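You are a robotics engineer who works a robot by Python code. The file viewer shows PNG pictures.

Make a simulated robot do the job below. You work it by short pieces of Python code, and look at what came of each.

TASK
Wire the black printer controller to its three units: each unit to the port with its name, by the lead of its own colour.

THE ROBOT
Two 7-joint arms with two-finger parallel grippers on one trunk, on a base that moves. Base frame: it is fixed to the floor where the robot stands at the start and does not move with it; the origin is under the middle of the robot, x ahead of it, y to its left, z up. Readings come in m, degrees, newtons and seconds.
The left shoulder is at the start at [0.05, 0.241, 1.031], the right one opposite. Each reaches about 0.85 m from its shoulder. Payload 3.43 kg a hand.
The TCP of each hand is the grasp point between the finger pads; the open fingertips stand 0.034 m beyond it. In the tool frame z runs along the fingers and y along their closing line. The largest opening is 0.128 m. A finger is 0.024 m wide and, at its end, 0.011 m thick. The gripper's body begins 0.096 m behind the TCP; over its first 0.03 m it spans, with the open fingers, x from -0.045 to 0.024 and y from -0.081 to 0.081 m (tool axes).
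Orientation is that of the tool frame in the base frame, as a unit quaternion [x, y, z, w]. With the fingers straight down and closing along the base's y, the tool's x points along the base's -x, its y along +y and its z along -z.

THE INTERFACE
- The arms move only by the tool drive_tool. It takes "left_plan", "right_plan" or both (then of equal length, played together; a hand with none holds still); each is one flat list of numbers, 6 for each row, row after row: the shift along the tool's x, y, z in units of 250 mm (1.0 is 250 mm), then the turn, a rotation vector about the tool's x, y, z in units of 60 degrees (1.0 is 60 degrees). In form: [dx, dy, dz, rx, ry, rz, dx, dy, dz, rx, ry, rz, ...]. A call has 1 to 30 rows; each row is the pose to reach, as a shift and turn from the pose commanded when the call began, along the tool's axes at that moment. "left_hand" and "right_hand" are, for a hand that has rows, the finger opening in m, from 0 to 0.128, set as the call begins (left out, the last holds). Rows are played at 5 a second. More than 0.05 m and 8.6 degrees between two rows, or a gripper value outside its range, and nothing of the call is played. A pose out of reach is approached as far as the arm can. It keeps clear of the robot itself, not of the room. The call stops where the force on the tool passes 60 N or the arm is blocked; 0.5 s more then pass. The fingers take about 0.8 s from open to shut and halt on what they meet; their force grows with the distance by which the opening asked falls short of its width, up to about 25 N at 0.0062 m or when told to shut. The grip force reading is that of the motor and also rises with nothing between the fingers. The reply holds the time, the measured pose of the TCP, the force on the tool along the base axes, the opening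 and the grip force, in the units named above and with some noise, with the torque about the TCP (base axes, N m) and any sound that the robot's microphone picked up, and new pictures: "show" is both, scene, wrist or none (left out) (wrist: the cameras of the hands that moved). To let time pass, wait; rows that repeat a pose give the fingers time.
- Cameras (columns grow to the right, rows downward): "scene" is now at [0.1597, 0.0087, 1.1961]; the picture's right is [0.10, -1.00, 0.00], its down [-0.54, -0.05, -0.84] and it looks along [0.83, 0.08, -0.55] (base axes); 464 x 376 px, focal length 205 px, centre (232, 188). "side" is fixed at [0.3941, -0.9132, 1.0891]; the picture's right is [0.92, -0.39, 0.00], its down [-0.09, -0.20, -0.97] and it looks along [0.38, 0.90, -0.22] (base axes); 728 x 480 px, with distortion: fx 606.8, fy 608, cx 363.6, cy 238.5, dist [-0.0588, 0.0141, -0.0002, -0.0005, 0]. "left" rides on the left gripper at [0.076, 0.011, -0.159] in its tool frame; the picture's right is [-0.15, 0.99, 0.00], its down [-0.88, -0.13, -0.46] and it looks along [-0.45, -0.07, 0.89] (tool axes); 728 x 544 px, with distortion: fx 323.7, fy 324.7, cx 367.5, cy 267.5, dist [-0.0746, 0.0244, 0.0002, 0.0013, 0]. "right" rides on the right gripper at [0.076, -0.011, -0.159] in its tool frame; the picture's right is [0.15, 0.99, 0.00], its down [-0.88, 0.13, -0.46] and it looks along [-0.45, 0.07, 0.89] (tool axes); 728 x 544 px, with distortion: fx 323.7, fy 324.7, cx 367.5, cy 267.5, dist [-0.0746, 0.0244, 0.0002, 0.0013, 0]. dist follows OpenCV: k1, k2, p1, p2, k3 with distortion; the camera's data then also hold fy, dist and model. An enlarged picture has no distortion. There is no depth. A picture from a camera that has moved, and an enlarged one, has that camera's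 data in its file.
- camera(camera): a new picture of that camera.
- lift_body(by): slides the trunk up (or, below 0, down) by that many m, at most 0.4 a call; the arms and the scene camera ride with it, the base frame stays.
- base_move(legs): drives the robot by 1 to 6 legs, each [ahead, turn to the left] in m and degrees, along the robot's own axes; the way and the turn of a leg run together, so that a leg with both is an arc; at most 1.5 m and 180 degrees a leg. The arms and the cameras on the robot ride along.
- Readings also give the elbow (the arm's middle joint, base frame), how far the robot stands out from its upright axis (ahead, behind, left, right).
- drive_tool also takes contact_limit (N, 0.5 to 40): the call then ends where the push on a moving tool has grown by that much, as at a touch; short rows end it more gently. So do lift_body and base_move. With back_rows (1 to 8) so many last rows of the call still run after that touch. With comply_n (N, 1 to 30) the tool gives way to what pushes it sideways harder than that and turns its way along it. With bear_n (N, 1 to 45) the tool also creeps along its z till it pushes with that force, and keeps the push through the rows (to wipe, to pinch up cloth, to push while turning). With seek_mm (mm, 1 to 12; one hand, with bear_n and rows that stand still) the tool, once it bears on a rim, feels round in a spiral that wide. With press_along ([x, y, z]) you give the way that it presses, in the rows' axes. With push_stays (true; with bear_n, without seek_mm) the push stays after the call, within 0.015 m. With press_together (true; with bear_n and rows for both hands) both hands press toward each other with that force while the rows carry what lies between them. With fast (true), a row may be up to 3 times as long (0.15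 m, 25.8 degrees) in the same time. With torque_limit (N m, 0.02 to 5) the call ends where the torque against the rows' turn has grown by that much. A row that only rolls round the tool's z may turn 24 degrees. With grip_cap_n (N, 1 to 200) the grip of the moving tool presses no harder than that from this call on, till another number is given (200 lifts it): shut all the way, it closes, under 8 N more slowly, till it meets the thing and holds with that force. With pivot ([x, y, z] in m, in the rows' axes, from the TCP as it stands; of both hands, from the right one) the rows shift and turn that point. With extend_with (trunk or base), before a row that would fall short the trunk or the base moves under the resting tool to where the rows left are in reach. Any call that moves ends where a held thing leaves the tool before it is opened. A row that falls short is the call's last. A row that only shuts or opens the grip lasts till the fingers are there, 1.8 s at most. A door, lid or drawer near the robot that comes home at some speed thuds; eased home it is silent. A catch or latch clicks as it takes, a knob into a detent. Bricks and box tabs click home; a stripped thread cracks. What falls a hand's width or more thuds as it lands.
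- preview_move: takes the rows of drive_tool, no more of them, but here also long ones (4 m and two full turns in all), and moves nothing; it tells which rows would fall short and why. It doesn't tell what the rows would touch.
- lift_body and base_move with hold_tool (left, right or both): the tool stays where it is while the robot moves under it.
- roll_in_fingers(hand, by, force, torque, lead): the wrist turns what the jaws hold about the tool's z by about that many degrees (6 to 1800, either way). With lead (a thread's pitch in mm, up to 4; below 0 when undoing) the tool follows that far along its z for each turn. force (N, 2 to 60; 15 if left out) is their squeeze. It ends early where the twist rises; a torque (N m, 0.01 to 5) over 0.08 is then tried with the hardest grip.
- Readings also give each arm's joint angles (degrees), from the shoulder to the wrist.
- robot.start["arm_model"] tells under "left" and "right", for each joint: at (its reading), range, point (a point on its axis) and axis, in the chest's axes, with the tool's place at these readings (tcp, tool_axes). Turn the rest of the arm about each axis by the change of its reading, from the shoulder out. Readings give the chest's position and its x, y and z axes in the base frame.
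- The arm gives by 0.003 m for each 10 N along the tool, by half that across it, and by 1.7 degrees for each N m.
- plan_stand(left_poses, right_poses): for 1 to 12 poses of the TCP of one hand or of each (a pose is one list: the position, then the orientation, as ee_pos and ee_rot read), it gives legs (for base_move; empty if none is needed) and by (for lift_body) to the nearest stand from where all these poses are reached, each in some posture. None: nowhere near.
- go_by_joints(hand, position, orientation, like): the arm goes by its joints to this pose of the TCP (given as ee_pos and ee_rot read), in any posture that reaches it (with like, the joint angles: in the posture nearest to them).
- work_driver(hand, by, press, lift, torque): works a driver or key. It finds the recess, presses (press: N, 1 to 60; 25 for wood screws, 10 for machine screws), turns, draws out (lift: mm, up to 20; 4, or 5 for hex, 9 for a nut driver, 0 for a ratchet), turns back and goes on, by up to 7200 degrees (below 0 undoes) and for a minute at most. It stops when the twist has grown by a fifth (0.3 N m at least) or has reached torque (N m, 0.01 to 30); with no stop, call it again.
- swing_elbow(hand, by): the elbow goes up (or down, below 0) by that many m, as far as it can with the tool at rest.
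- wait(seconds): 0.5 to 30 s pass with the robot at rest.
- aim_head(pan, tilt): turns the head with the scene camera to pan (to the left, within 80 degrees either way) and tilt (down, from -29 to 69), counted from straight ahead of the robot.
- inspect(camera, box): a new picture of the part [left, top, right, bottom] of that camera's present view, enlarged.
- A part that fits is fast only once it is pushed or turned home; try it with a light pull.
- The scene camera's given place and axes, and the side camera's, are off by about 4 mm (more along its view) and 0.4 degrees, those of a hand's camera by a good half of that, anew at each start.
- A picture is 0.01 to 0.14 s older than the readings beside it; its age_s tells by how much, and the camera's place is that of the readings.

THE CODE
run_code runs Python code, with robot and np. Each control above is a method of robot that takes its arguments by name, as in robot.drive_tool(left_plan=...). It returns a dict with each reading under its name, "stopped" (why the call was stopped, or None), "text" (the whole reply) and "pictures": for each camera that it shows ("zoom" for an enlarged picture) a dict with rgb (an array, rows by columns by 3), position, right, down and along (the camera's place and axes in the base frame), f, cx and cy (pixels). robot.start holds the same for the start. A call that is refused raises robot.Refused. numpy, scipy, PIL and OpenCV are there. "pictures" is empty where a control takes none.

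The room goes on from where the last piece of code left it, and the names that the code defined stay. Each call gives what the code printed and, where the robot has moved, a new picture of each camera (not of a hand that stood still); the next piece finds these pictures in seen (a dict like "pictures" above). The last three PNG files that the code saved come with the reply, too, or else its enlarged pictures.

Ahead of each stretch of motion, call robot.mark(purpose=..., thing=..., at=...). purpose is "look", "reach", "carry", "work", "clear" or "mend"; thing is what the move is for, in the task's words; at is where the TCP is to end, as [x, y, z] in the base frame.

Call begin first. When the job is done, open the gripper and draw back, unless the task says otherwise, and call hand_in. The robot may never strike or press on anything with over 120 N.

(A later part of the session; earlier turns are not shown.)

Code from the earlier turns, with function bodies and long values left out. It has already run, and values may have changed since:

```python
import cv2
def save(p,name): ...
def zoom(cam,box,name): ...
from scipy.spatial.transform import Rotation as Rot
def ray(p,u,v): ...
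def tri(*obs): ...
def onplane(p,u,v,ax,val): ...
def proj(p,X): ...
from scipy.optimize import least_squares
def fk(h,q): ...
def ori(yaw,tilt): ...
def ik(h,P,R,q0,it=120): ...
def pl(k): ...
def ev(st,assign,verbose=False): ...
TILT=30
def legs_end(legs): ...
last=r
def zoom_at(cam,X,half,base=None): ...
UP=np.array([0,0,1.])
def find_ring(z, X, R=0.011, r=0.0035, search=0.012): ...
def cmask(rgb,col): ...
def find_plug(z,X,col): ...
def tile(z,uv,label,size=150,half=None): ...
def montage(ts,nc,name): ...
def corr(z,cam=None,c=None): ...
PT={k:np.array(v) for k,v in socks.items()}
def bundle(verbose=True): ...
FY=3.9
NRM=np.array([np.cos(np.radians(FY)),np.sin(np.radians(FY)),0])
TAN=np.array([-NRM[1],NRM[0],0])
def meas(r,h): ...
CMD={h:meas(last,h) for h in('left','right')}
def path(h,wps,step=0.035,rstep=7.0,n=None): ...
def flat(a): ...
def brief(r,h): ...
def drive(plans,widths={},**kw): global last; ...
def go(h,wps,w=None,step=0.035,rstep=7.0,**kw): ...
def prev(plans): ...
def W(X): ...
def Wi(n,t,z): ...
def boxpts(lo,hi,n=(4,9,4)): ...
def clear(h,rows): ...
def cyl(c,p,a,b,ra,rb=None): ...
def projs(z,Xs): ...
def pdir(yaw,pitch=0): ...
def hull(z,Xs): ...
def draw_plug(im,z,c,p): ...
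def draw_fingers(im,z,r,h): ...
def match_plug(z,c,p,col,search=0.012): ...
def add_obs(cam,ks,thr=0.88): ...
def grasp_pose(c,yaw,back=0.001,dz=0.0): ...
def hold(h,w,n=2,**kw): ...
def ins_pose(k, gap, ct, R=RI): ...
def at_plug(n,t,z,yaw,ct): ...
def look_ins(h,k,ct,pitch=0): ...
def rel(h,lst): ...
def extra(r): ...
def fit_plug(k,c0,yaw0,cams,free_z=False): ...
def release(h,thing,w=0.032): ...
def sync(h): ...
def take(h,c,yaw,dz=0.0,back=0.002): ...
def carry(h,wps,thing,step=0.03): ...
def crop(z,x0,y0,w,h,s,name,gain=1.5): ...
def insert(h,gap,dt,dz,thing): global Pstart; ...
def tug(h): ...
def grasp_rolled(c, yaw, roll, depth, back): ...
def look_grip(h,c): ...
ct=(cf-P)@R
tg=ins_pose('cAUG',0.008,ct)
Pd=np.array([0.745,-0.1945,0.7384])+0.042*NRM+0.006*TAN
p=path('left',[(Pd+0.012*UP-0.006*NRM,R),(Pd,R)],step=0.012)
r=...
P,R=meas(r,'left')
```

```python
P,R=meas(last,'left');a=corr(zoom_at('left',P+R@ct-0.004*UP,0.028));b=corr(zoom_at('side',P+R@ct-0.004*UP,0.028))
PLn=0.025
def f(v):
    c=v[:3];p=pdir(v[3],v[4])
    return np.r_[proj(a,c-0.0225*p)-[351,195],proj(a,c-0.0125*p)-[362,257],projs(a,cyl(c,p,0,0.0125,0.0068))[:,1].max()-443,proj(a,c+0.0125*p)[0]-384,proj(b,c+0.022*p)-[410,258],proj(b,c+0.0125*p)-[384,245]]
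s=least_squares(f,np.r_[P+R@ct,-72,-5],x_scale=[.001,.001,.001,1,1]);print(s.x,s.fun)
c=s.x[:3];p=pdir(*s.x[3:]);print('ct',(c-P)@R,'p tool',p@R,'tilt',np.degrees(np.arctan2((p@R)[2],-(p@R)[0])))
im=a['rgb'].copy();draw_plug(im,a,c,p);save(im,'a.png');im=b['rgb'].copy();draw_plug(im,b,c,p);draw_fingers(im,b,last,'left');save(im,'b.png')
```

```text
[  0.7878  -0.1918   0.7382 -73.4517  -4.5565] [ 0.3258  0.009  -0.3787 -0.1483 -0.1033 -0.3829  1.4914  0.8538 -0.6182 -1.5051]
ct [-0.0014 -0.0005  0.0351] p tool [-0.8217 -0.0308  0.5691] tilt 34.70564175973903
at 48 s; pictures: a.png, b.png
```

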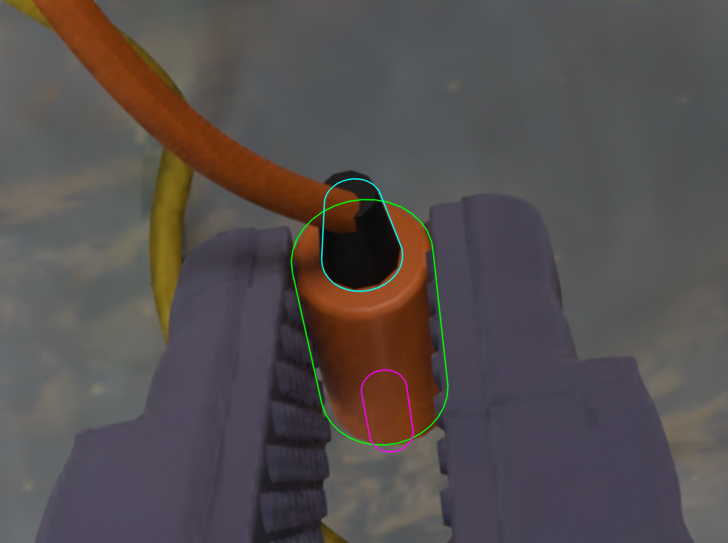

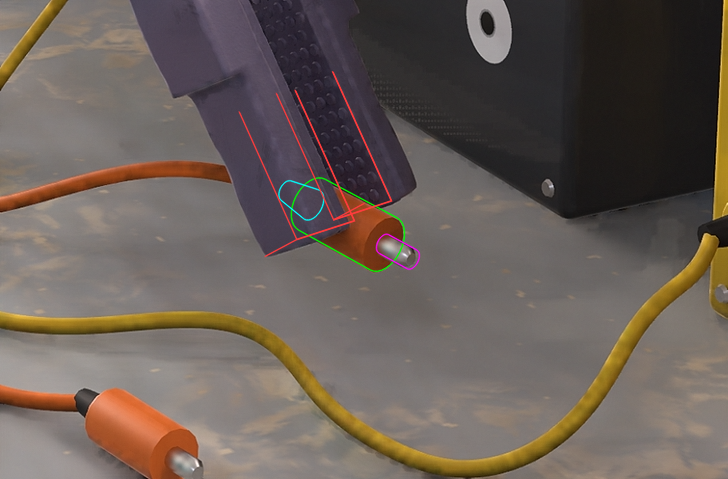

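```python
ct=(c-P)@R;TL=34.5
def at_plug(n,t,z,yaw,ct,tilt=TILT):
    R=ori(yaw,tilt);return Wi(n,t,z)-R@ct,R
RI=ori(FY,TL)
PT['cAUG']=PT['cAUG']-0.0006*TAN
tg=ins_pose('cAUG',0.008,ct,RI)
r=carry('left',[at_plug(-0.078,-0.17,0.765,-35,ct,TL),at_plug(-0.068,-0.07,0.778,0,ct,TL),at_plug(-0.066,0.01,0.778,FY,ct,TL),at_plug(-0.052,0.055,0.757,FY,ct,TL),tg],"orange lead's plug to the controller's AUGER port",step=0.025)
V=look_ins('left','cAUG',ct)
```

```text
clearances {('body', 'sill'): (0.016, 0), ('block', 'sill'): (0.044, 3)} of 18
every row is in reach
left t 52.1 stop: None | pos [0.8158 0.0906 0.7757] F [-1.0, 0.1, 0.0] w 0.0129 g 25.0 q [103.8, 54.3, -118.8, 111.7, 55.1, -59.3, 78.9]
   err mm [-1.9  0.2  2.3] deg 0.22
at 52 s; pictures: scene, left, side, left_i.png, side_i.png
```

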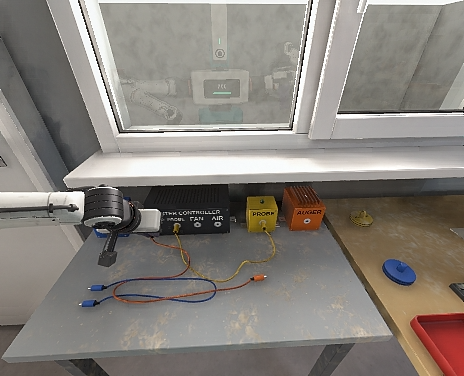

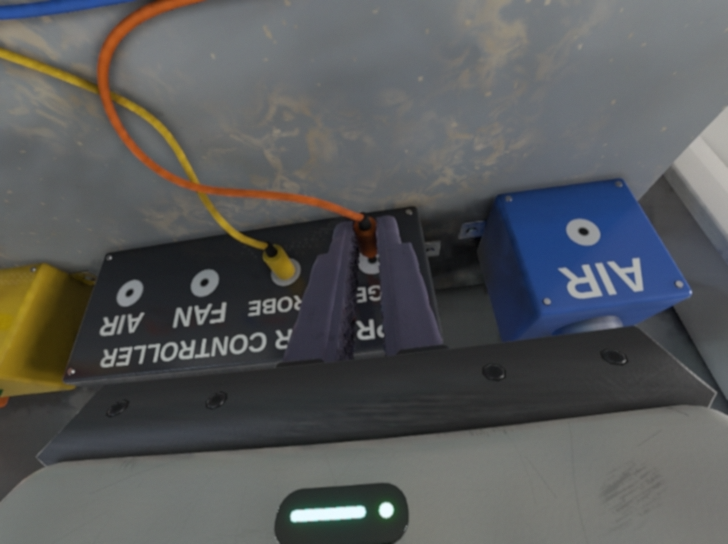

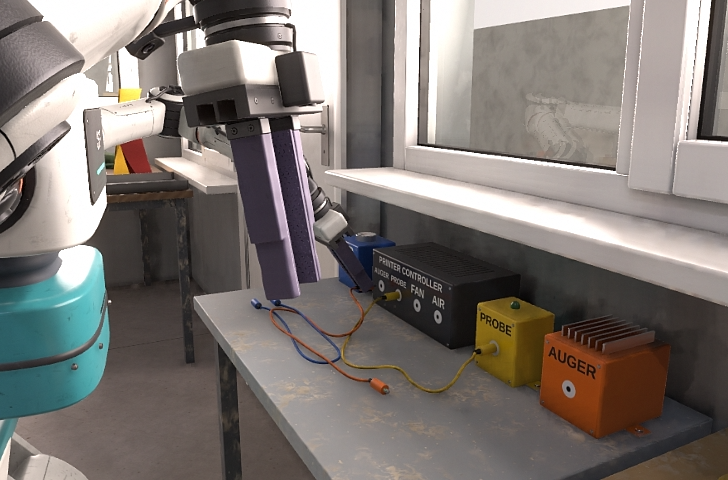

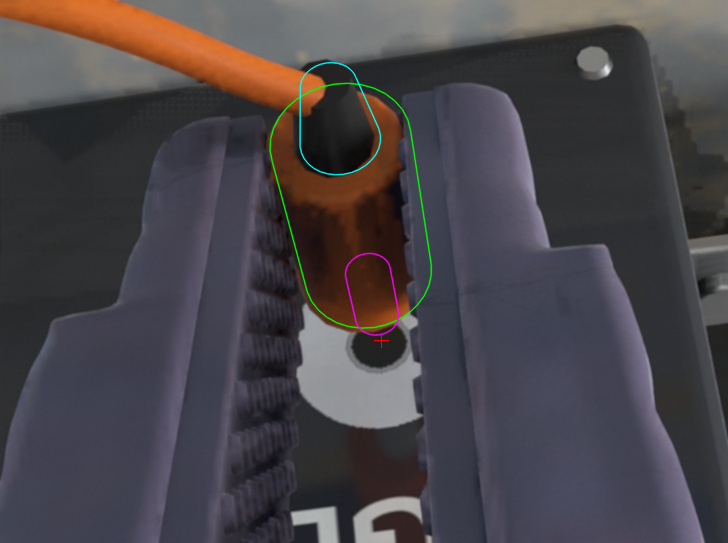

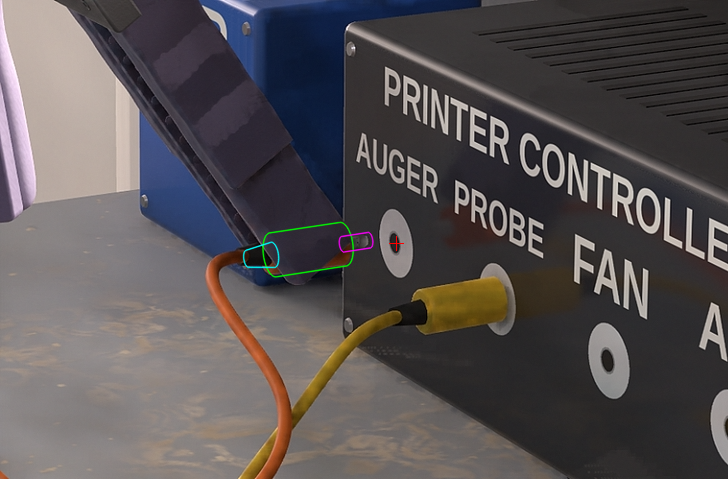

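```python
crop(V['side'],220,190,200,110,5,'a.png')
def offs(h,hole_h,hole_s,neck_h,neck_s,front_u,front_v,tip_s):
    a,b=V[h],V['side'];Xh,e=tri((a,*hole_h),(b,*hole_s))
    da=proj(a,Xh)-hole_h;db=proj(b,Xh)-hole_s
    def f(v):
        c=v[:3];p=pdir(v[3],v[4])
        r=[proj(a,c-0.0225*p)-da-neck_h,[projs(a,cyl(c,p,0,0.0125,0.0068))[:,1].max()-da[1]-front_v,proj(a,c+0.0125*p)[0]-da[0]-front_u]]
        if neck_s: r.append(2*(proj(b,c-0.0225*p)-db-neck_s))
        if tip_s: r.append(2*(proj(b,c+0.0218*p)-db-tip_s))
        return np.concatenate(r)
    s=least_squares(f,np.r_[Xh-0.03*NRM,FY,0],x_scale=[.001,.001,.001,1,1]);tip=s.x[:3]+0.0218*pdir(*s.x[3:])
    d=W(Xh)-W(tip);print('hole',W(Xh),e,'yaw,pitch',s.x[3:],'res',np.round(s.fun,1),'hole-tip',d);return d
d=offs('left',(379,345),(395,243),(327,82),(243,257),358,331,(369.5,240.5))
```

```text
hole [-0.0012  0.0612  0.7458] [np.float64(0.4), np.float64(0.4)] yaw,pitch [ 1.8584 -0.025 ] res [ 0.5  1.6  1.  -0.3 -0.7  2.6 -1.4  0.9] hole-tip [ 0.01    0.0008 -0.0023]
at 52 s; pictures: a.png
```

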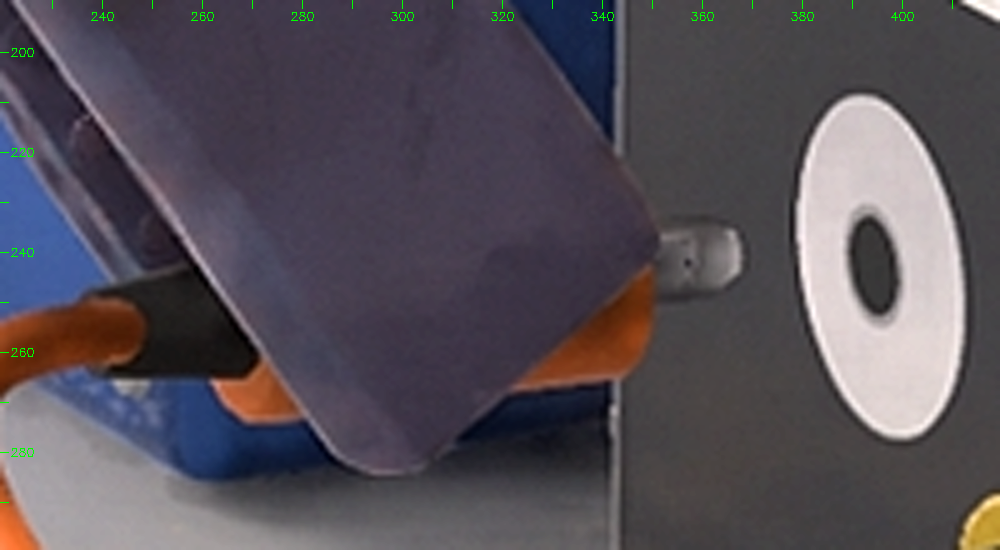

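```python
if insert('left',0.0106,0.0008,-0.0024,"orange lead's plug into the controller's AUGER port"): tug('left')
V=look_ins('left','cAUG',ct)
co1,yo1=fit_plug('o1',PT['o1'],-86,['scene','side','right'])
```

```text
left t 54.1 stop: None | pos [0.8355 0.0913 0.7734] F [-11.2, -2.3, 3.5] w 0.0129 g 24.9 q [102.7, 52.4, -117.9, 106.2, 57.8, -57.1, 75.2]
   err mm [-7.1 -1.6  2.4] deg 0.63
went [ 0.0197 -0.0006 -0.0023] of 0.0201 heard snap
left t 54.8 stop: None | pos [0.835  0.0913 0.7729] F [7.1, -1.8, -1.6] w 0.0129 g 24.5 q [102.4, 52.9, -117.8, 107.4, 55.8, -57.3, 76.5]
   err mm [ 1.6 -1.   1.9] deg 0.7
tug moved [-0.0005  0.     -0.0005] heard None
o1 [ 0.722  -0.216   0.7063] yaw -78.3 score 345
at 55 s; pictures: scene, left, side, left_i.png, side_i.png, fit.png
```

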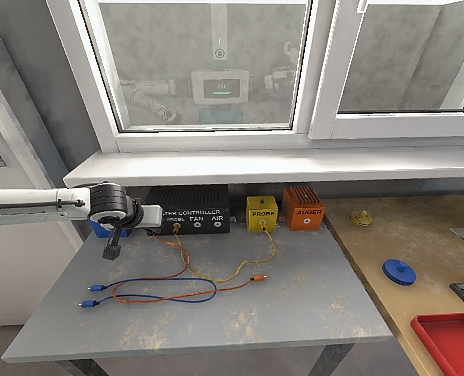

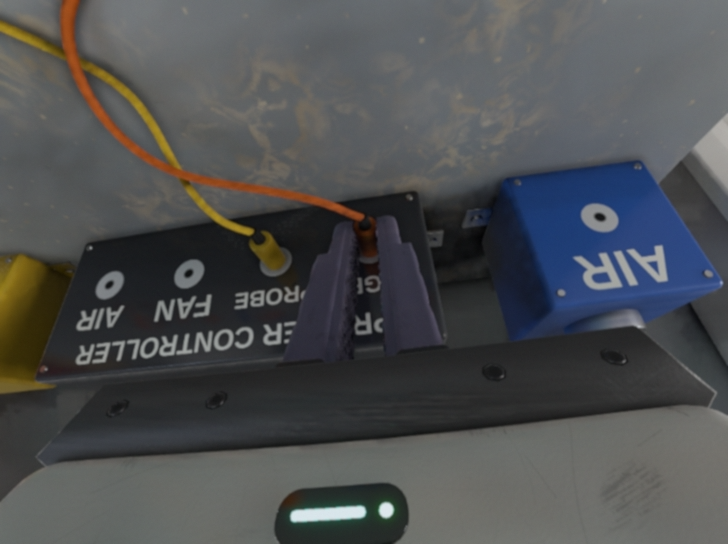

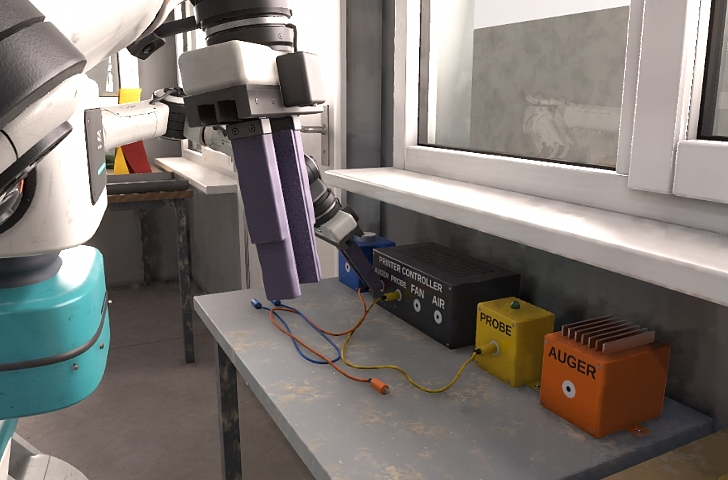

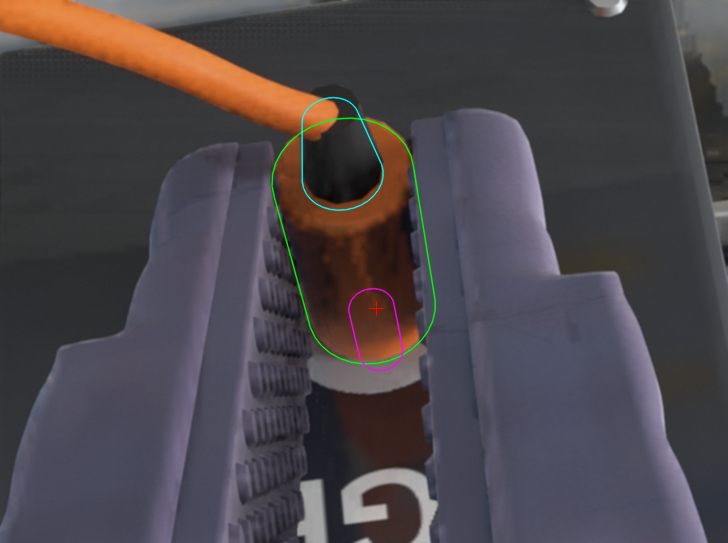

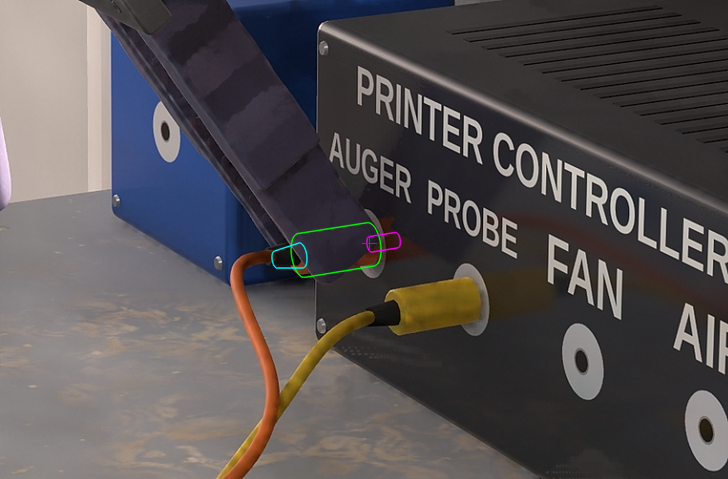

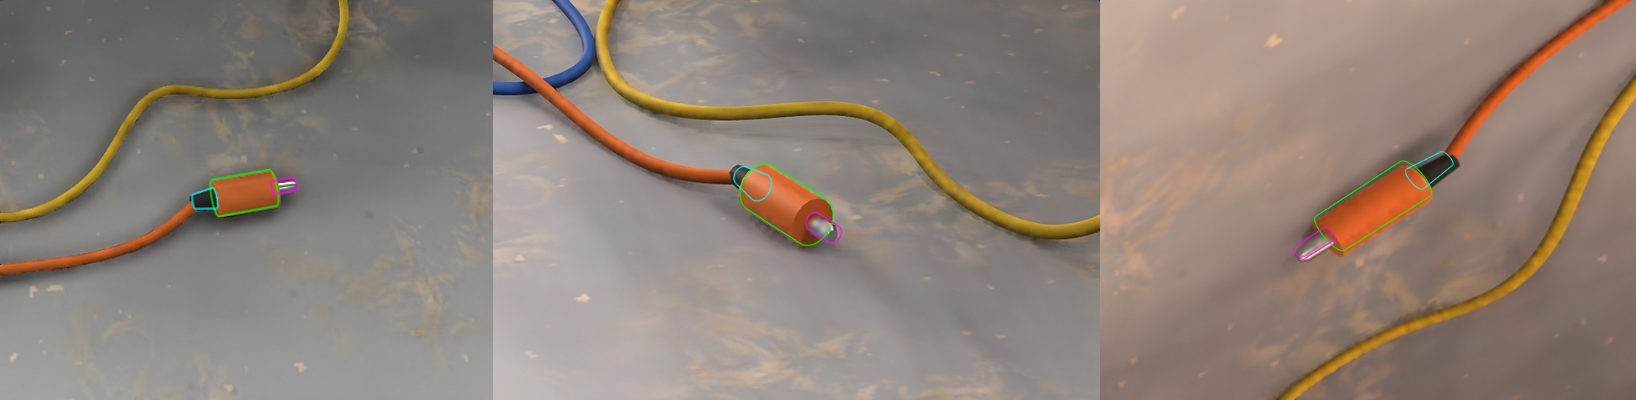

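```python
out=release('left',"orange lead's plug in the AUGER port");sync('left');sync('right')
RI=ori(FY,TILT)
Pg,Rg=grasp_pose(co1,-75,back=0.002,dz=0.0005)
pR=path('right',[(Pg-0.025*Rg[:,2],Rg)],step=0.03)
pL=path('left',[out,(np.array([0.745,0.15,0.81]),ori(20,TILT))],n=len(pR));clear('left',pL);clear('right',pR)
pv=robot.preview_move(left_plan=flat(pL),right_plan=flat(pR))['text'];print(pv)
if pv.startswith('every'):
    robot.mark(purpose="reach",thing="orange lead's other plug",at=flat(Pg))
    r=drive(dict(left=pL,right=pR))
    cf,yf=fit_plug('o1',co1,-78,['right','side'],free_z=True)
```

```text
left t 56.2 stop: None | pos [0.8338 0.0922 0.7717] F [-0.5, -0.1, 0.5] w 0.0317 g 0.1 q [102.3, 53.0, -117.8, 107.6, 55.6, -57.2, 76.6]
   err mm [ 0.4 -0.1  0.7] deg 0.77
clearances {('block', 'sill'): (0.035, 0), ('neck', 'sill'): (0.049, 0)} of 15
clearances {} of 15
every row is in reach
left t 59.6 stop: None | pos [0.7438 0.1507 0.8106] F [0.0, -0.5, 0.3] w 0.0317 g 0.1 q [110.5, 66.6, -116.6, 124.0, 61.9, -75.5, 86.6]
   err mm [-1.2  0.7  0.6] deg 0.14
right t 59.6 stop: None | pos [ 0.7138 -0.1866  0.7591] F [-0.3, 0.7, 0.1] w 0.0323 g 0.0 q [96.3, -10.7, -111.3, 69.6, -91.0, 97.0, -30.7]
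   err mm [-0.  -1.1  2.5] deg 0.4
o1 [ 0.7218 -0.2177  0.7068] yaw -79.0 score 243
at 60 s; pictures: scene, right, left, side, fit.png
```

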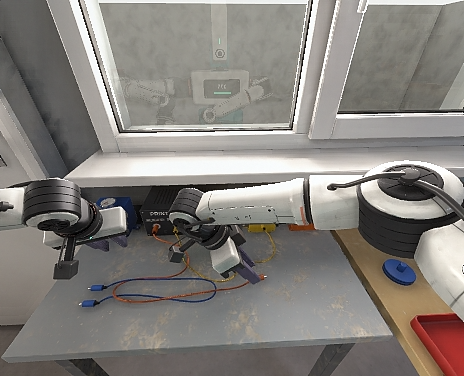

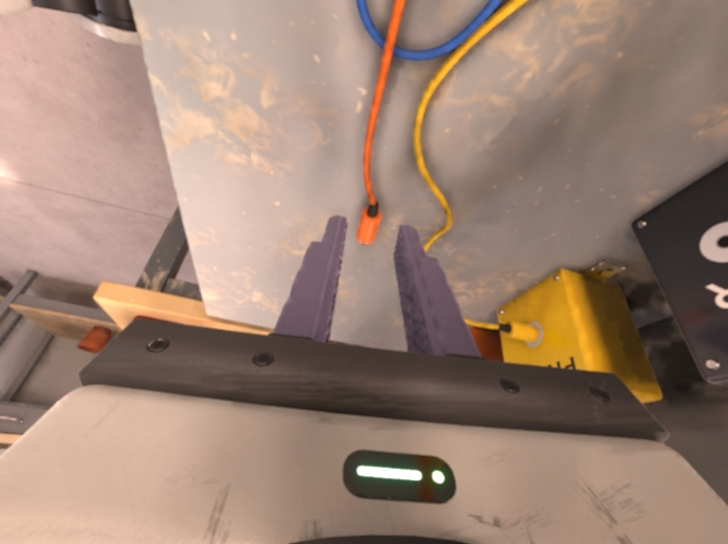

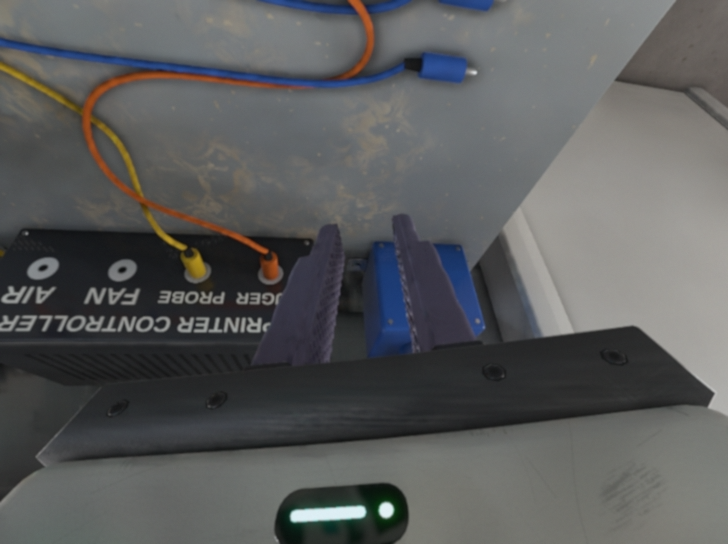

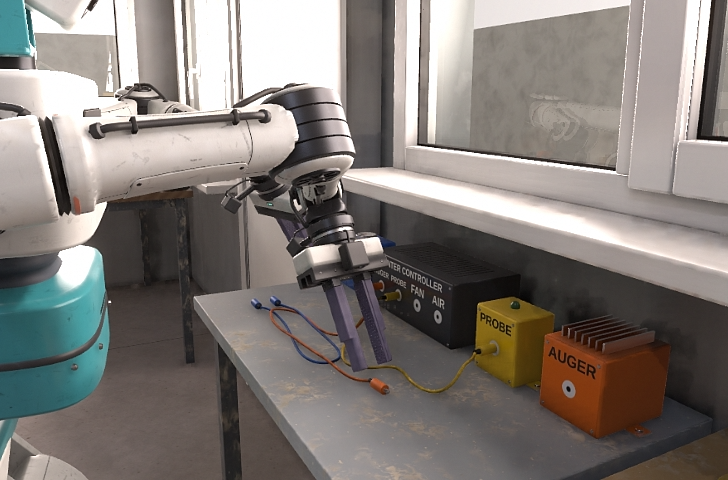

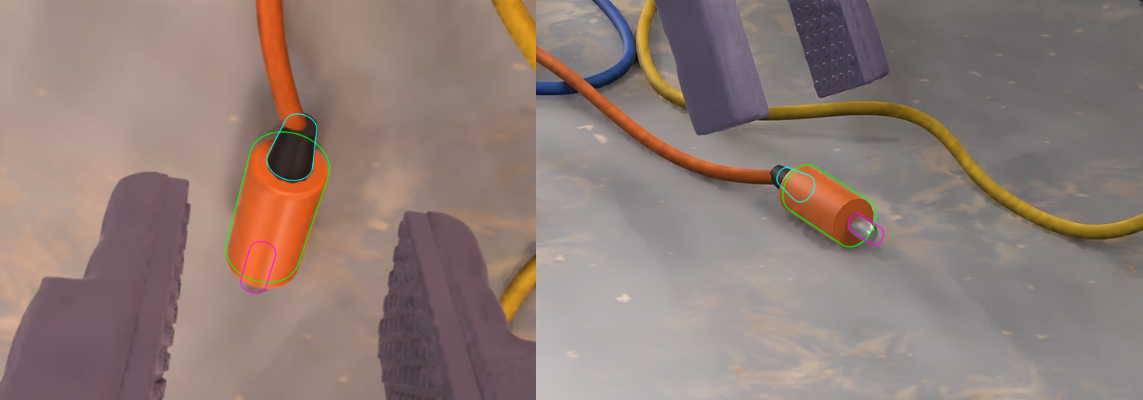

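```python
ct=take('right',cf+[0,-0.0005,0],-77,dz=0.0002)
if ct is not None:
    tg=ins_pose('uAUG',0.008,ct,RI)
    r=carry('right',[at_plug(-0.16,-0.262,0.728,-68,ct),at_plug(-0.095,-0.385,0.745,-18,ct),tg],"orange lead's plug to the AUGER unit",step=0.022)
    V=look_ins('right','uAUG',ct)
```

```text
right t 61.6 stop: stopped in row 5 (right hand): the force on the tool changed by as much as was asked; the commanded pose now lies on the row's line, as far along as the tool got | pos [ 0.7188 -0.1978  0.7342] F [-0.6, -0.5, 0.2] w 0.0322 g 0.1 q [93.8, -9.8, -113.3, 68.7, -92.3, 95.0, -29.9]
   err mm [ 1.3  1.9 -0.4] deg 0.32
right t 62.3 stop: None | pos [ 0.7188 -0.1978  0.7342] F [-0.3, 0.5, 0.3] w 0.0124 g 24.8 q [93.8, -9.8, -113.3, 68.7, -92.3, 95.0, -29.9]
   err mm [0. 0. 0.] deg 0.0
plug in tool [-0.0043 -0.0016  0.034 ]
clearances {('block', 'sill'): (0.036, 13), ('neck', 'sill'): (0.05, 13)} of 14
every row is in reach
right t 65.5 stop: None | pos [ 0.8504 -0.3915  0.7738] F [-0.7, -0.5, -0.7] w 0.0124 g 25.0 q [104.3, 36.2, -120.7, 90.3, -103.9, 47.6, -124.9]
   err mm [-0.4 -1.5  2.4] deg 0.52
at 66 s; pictures: scene, right, side, right_i.png, side_i.png
```

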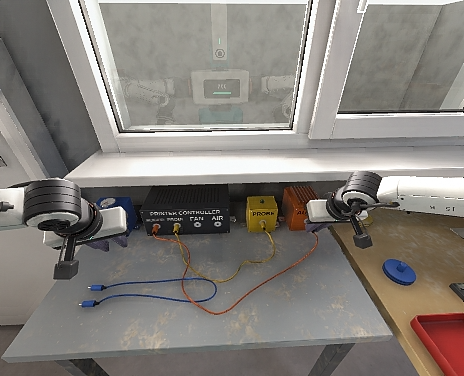

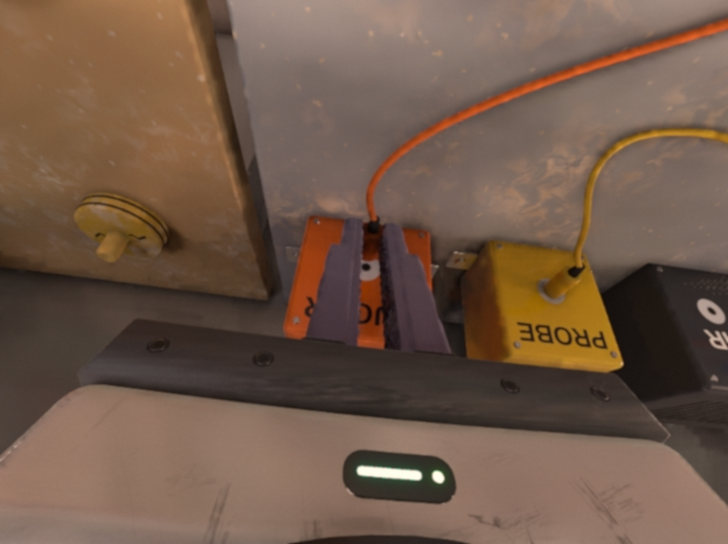

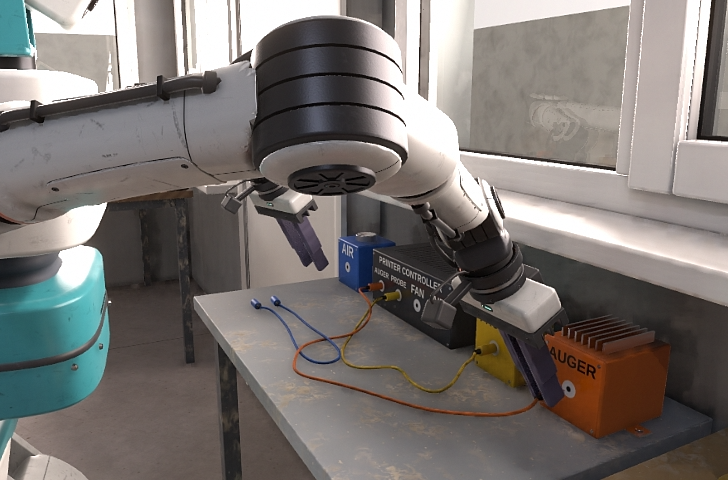

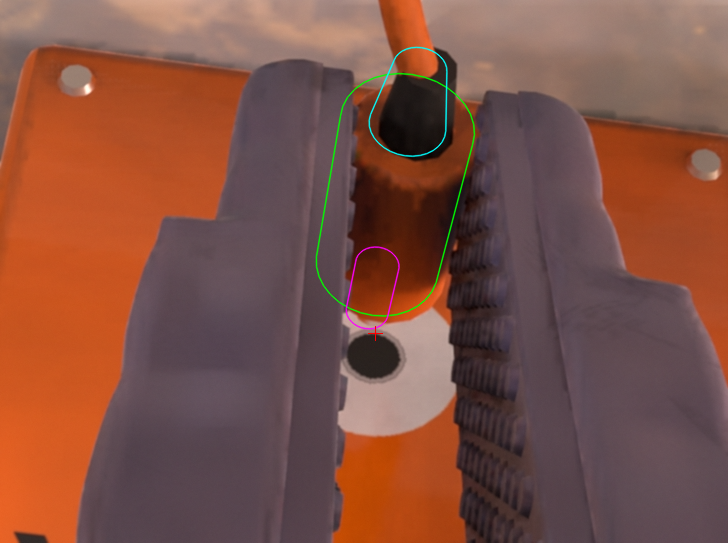

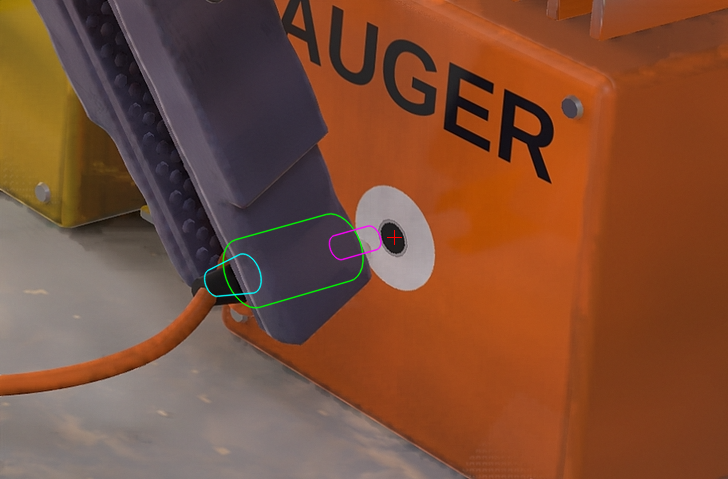

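```python
crop(V['side'],180,200,260,120,4,'a.png');save(cv2.convertScaleAbs(V['right']['rgb'],alpha=1.6),'b.png')
d=offs('right',(373,357),(393,238),(432,71),(203,290),392,324,None)
```

```text
hole [ 0.0001 -0.4193  0.7451] [np.float64(1.6), np.float64(1.6)] yaw,pitch [ 4.6008 -0.0959] res [-0.4  1.2  0.  -0.  -0.9  1. ] hole-tip [ 0.0092 -0.0002 -0.0006]
at 66 s; pictures: a.png, b.png
```

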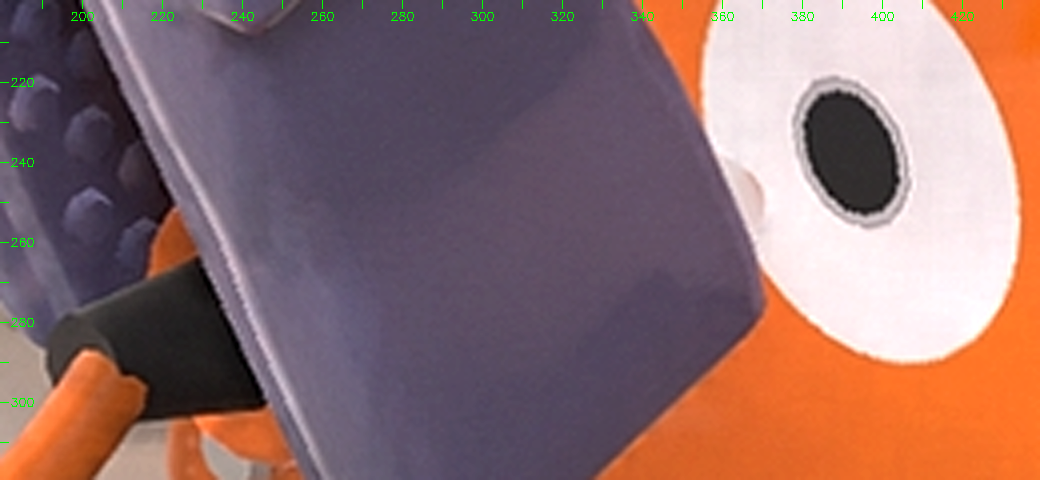

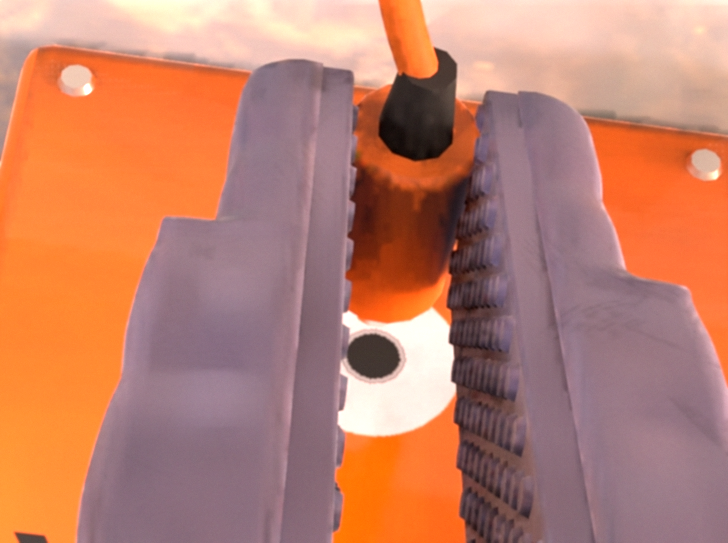

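```python
d=offs('right',(373,357),(392.5,237.5),(433,71),(201,291),391,324,(362,249))
def tug(h):
    P0=meas(last,h)[0];F=-np.array(last[h+'_wrist_force'])@NRM;a=-(F+4.5)/2100
    r=drive({h:rel(h,[(a*0.65,0,0),(a,0,0)])});print('tug moved',W(r[h+'_ee_pos'])-W(P0),'heard',r.get('heard'))
if np.abs(d[1:]).max()<0.002:
    if insert('right',d[0],d[1],d[2]-0.0002,"orange lead's plug into the AUGER unit"): tug('right')
V=look_ins('right','uAUG',ct)
cb2,yb2=fit_plug('b2',PT['b2'],90,['scene','side','left'])
```

```text
hole [-0.0001 -0.4193  0.7453] [np.float64(1.6), np.float64(1.6)] yaw,pitch [ 3.7239 -0.7288] res [ 1.3  0.4 -4.  -1.1  1.8 -0.6 -0.2 -2.3] hole-tip [0.009  0.0002 0.0002]
right t 67.5 stop: None | pos [ 0.8682 -0.3885  0.7719] F [-9.2, -1.8, 1.4] w 0.0124 g 24.6 q [103.3, 32.9, -120.6, 84.0, -99.6, 47.2, -129.4]
   err mm [-6.1 -0.3  0.5] deg 0.61
went [ 0.018   0.0018 -0.0019] of 0.018472057522822907 heard snap
right t 68.0 stop: None | pos [ 0.8678 -0.3887  0.7716] F [2.1, -0.4, -2.1] w 0.0124 g 25.1 q [103.5, 33.5, -120.8, 85.3, -101.2, 46.5, -128.1]
   err mm [ 0.1 -0.1  0.2] deg 0.19
tug moved [-0.0004 -0.0002 -0.0003] heard None
b2 [0.6877 0.1905 0.7063] yaw 90.0 score 274
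at 68 s; pictures: scene, right, side, right_i.png, side_i.png, fit.png
```

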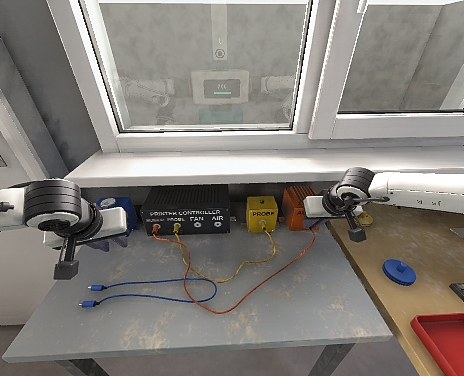

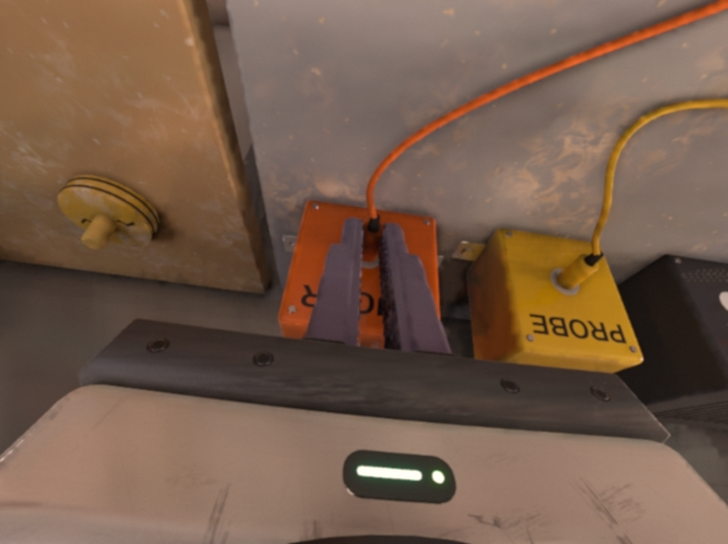

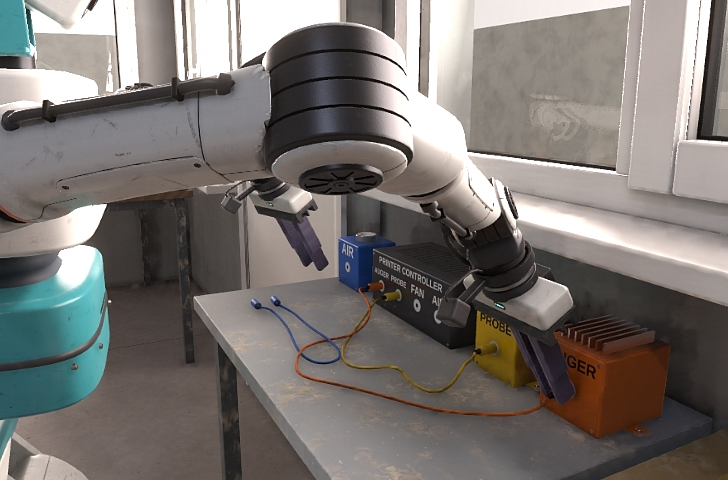

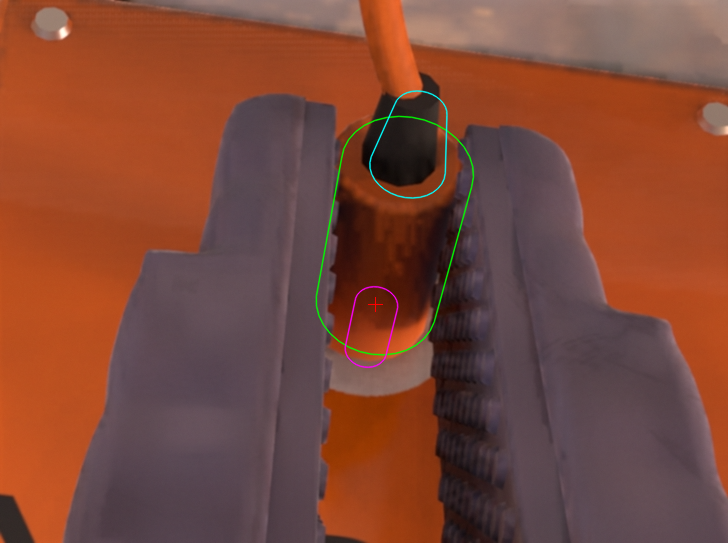

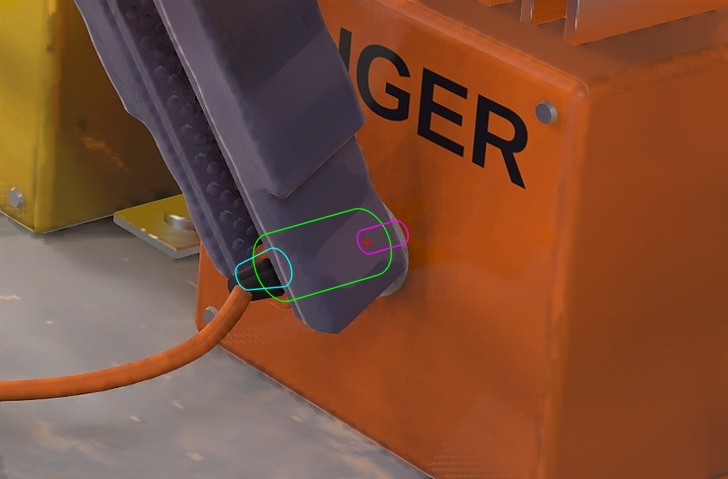

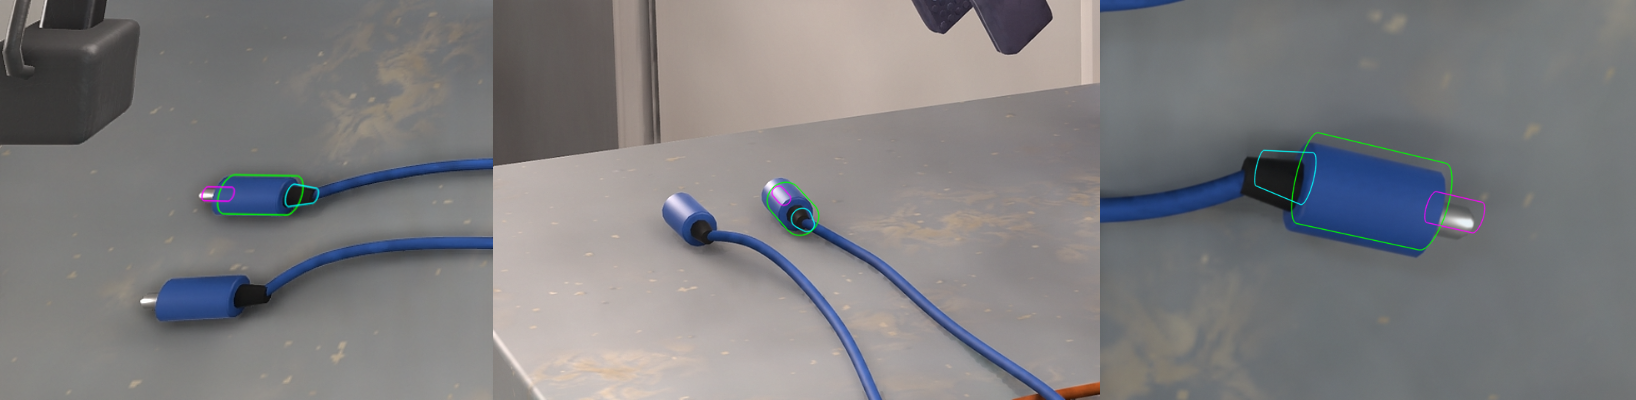

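```python
out=release('right',"orange lead's plug in the AUGER unit",w=0.07);sync('right')
Pg,Rg=grasp_pose(cb2,85,back=0.002,dz=0.0003)
pL=path('left',[(Pg-0.025*Rg[:,2],Rg)],step=0.03,n=13)
pR=path('right',[out,(np.array([0.74,-0.41,0.88]),ori(FY,26)),(np.array([0.66,-0.42,1.02]),ori(FY,20))],n=13);clear('left',pL);clear('right',pR)
pv=robot.preview_move(left_plan=flat(pL),right_plan=flat(pR))['text'];print(pv)
if pv.startswith('every'):
    robot.mark(purpose="reach",thing="blue lead's plug",at=flat(Pg))
    r=drive(dict(left=pL,right=pR))
    cf,yf=fit_plug('b2',cb2,90,['left','side'],free_z=True)
    save(zoom_at('side',PT['uAUG']-0.015*NRM,0.03),'a.png');zoom('side',[280,275,440,385],'d3');
```

```text
right t 69.0 stop: None | pos [ 0.8671 -0.3897  0.7737] F [0.3, -0.5, -0.1] w 0.0698 g 0.1 q [103.6, 33.7, -120.8, 85.5, -101.3, 46.5, -127.9]
   err mm [-0.6 -1.1  2.3] deg 0.32
clearances {} of 13
clearances {('body', 'sill'): (0.049, 0), ('block', 'sill'): (0.028, 0), ('neck', 'sill'): (0.045, 0)} of 13
every row is in reach
left t 72.1 stop: None | pos [0.6839 0.159  0.7548] F [0.0, -0.1, 0.7] w 0.0317 g 0.0 q [98.3, 49.5, -113.6, 112.8, 74.5, -98.8, 153.1]
   err mm [-1.  -0.2 -1.6] deg 0.32
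right t 72.1 stop: None | pos [ 0.6577 -0.4188  1.0189] F [0.7, 0.0, -0.9] w 0.0698 g 0.0 q [140.6, 55.6, -109.1, 113.5, -70.3, 86.9, -132.7]
   err mm [-2.3  1.2 -1.1] deg 0.37
b2 [0.6865 0.1913 0.7069] yaw 89.9 score 203
d3 (479, 728, 3) {'position': array([ 0.3941, -0.9132,  1.0891]), 'right': array([ 0.9188, -0.3947,  0.    ]), 'down': array([-0.0876, -0.204 , -0.975 ]), 'along': array([ 0.3848,  0.8959, -0.222 ]), 'f': 2630.7, 'cx': 379.4, 'cy': -158.1, 'age_s': 0.106}
at 72 s; pictures: scene, right, left, side, fit.png, a.png, d3.png
```

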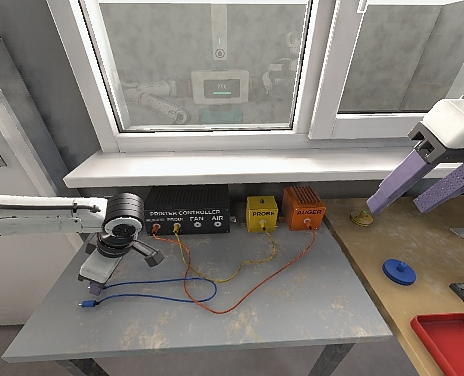

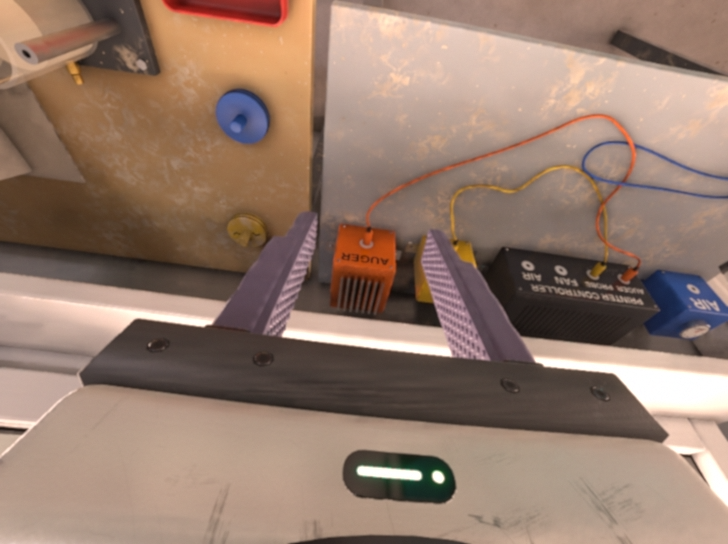

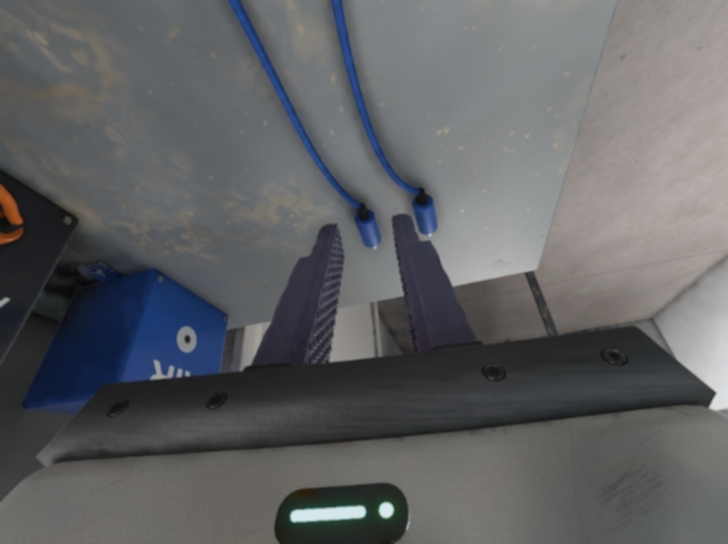

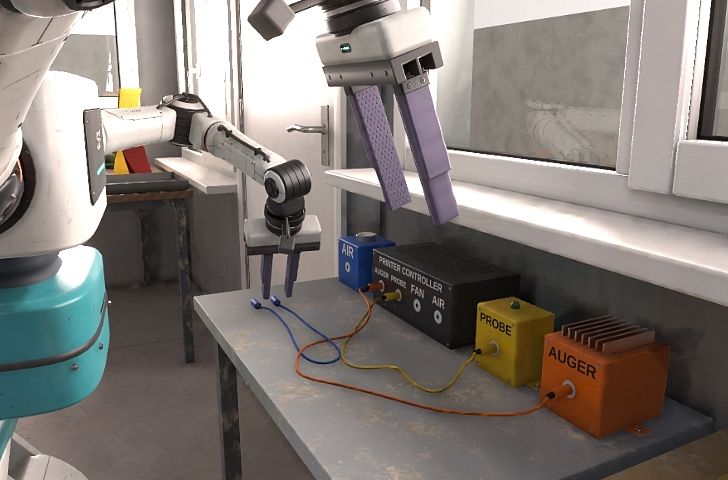

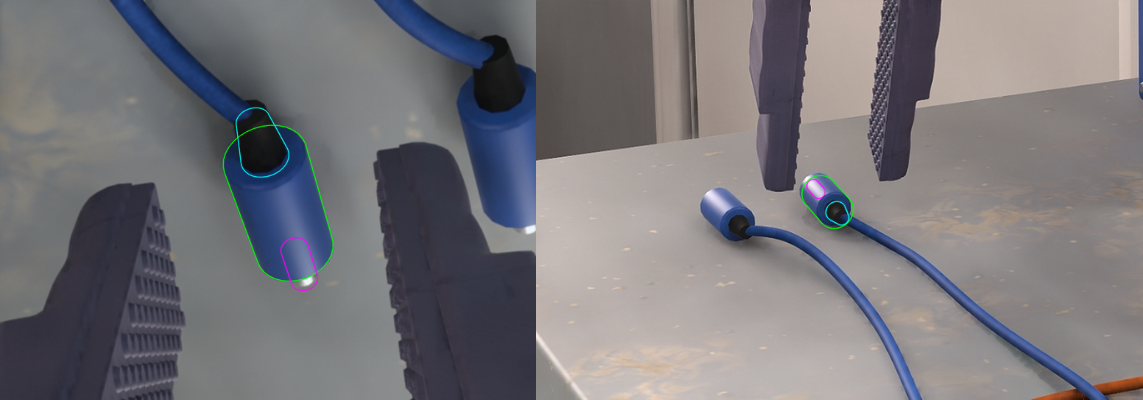

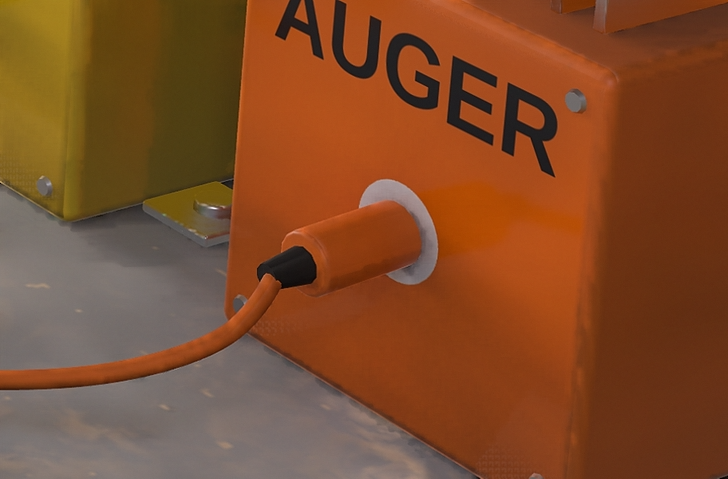

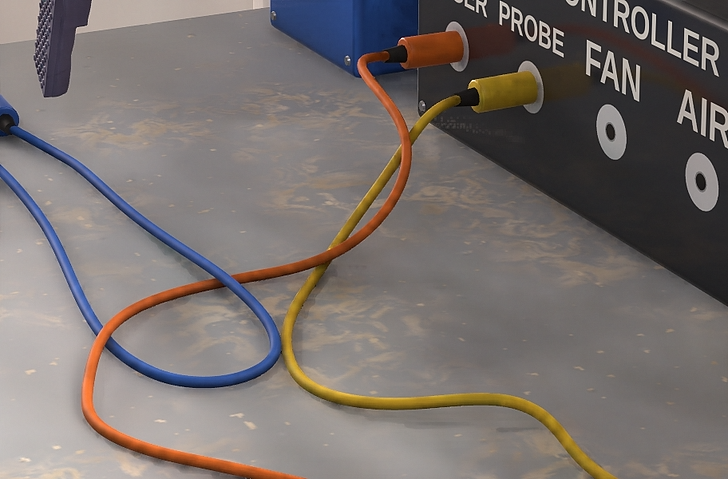

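```python
ct=take('left',cf,86,dz=-0.0002,back=0.0025)
if ct is not None:
    PT['cAIR']=PT['cAIR']-0.0008*TAN
    tg=ins_pose('cAIR',0.008,ct,RI)
    r=carry('left',[at_plug(-0.168,0.155,0.735,78,ct),at_plug(-0.115,0.03,0.815,35,ct),at_plug(-0.08,-0.10,0.795,FY+3,ct),at_plug(-0.052,-0.13,0.757,FY,ct),tg],"blue lead's plug to the controller's AIR port",step=0.028)
    V=look_ins('left','cAIR',ct);crop(V['side'],200,190,240,120,4,'a.png')
```

```text
left t 73.5 stop: None | pos [0.6863 0.1743 0.7352] F [-0.9, -0.5, 1.8] w 0.0317 g 0.3 q [96.0, 50.7, -114.7, 111.1, 72.0, -96.5, 152.4]
   err mm [1.2 2.4 1. ] deg 0.29
left t 74.3 stop: None | pos [0.6862 0.1741 0.7352] F [0.7, -0.5, 2.5] w 0.0128 g 25.0 q [96.0, 50.6, -114.7, 111.1, 72.0, -96.5, 152.4]
   err mm [1.1 2.2 1. ] deg 0.29
plug in tool [-0.0007  0.0008  0.0331]
clearances {('block', 'sill'): (0.032, 15), ('neck', 'sill'): (0.046, 15)} of 16
every row is in reach
left t 77.9 stop: None | pos [ 0.835  -0.0987  0.7751] F [1.7, 0.0, -0.2] w 0.0125 g 24.3 q [96.6, 21.8, -107.8, 92.1, 64.5, -70.0, 86.8]
   err mm [0.1 2.9 2.1] deg 0.37
at 78 s; pictures: scene, left, side, left_i.png, side_i.png, a.png
```

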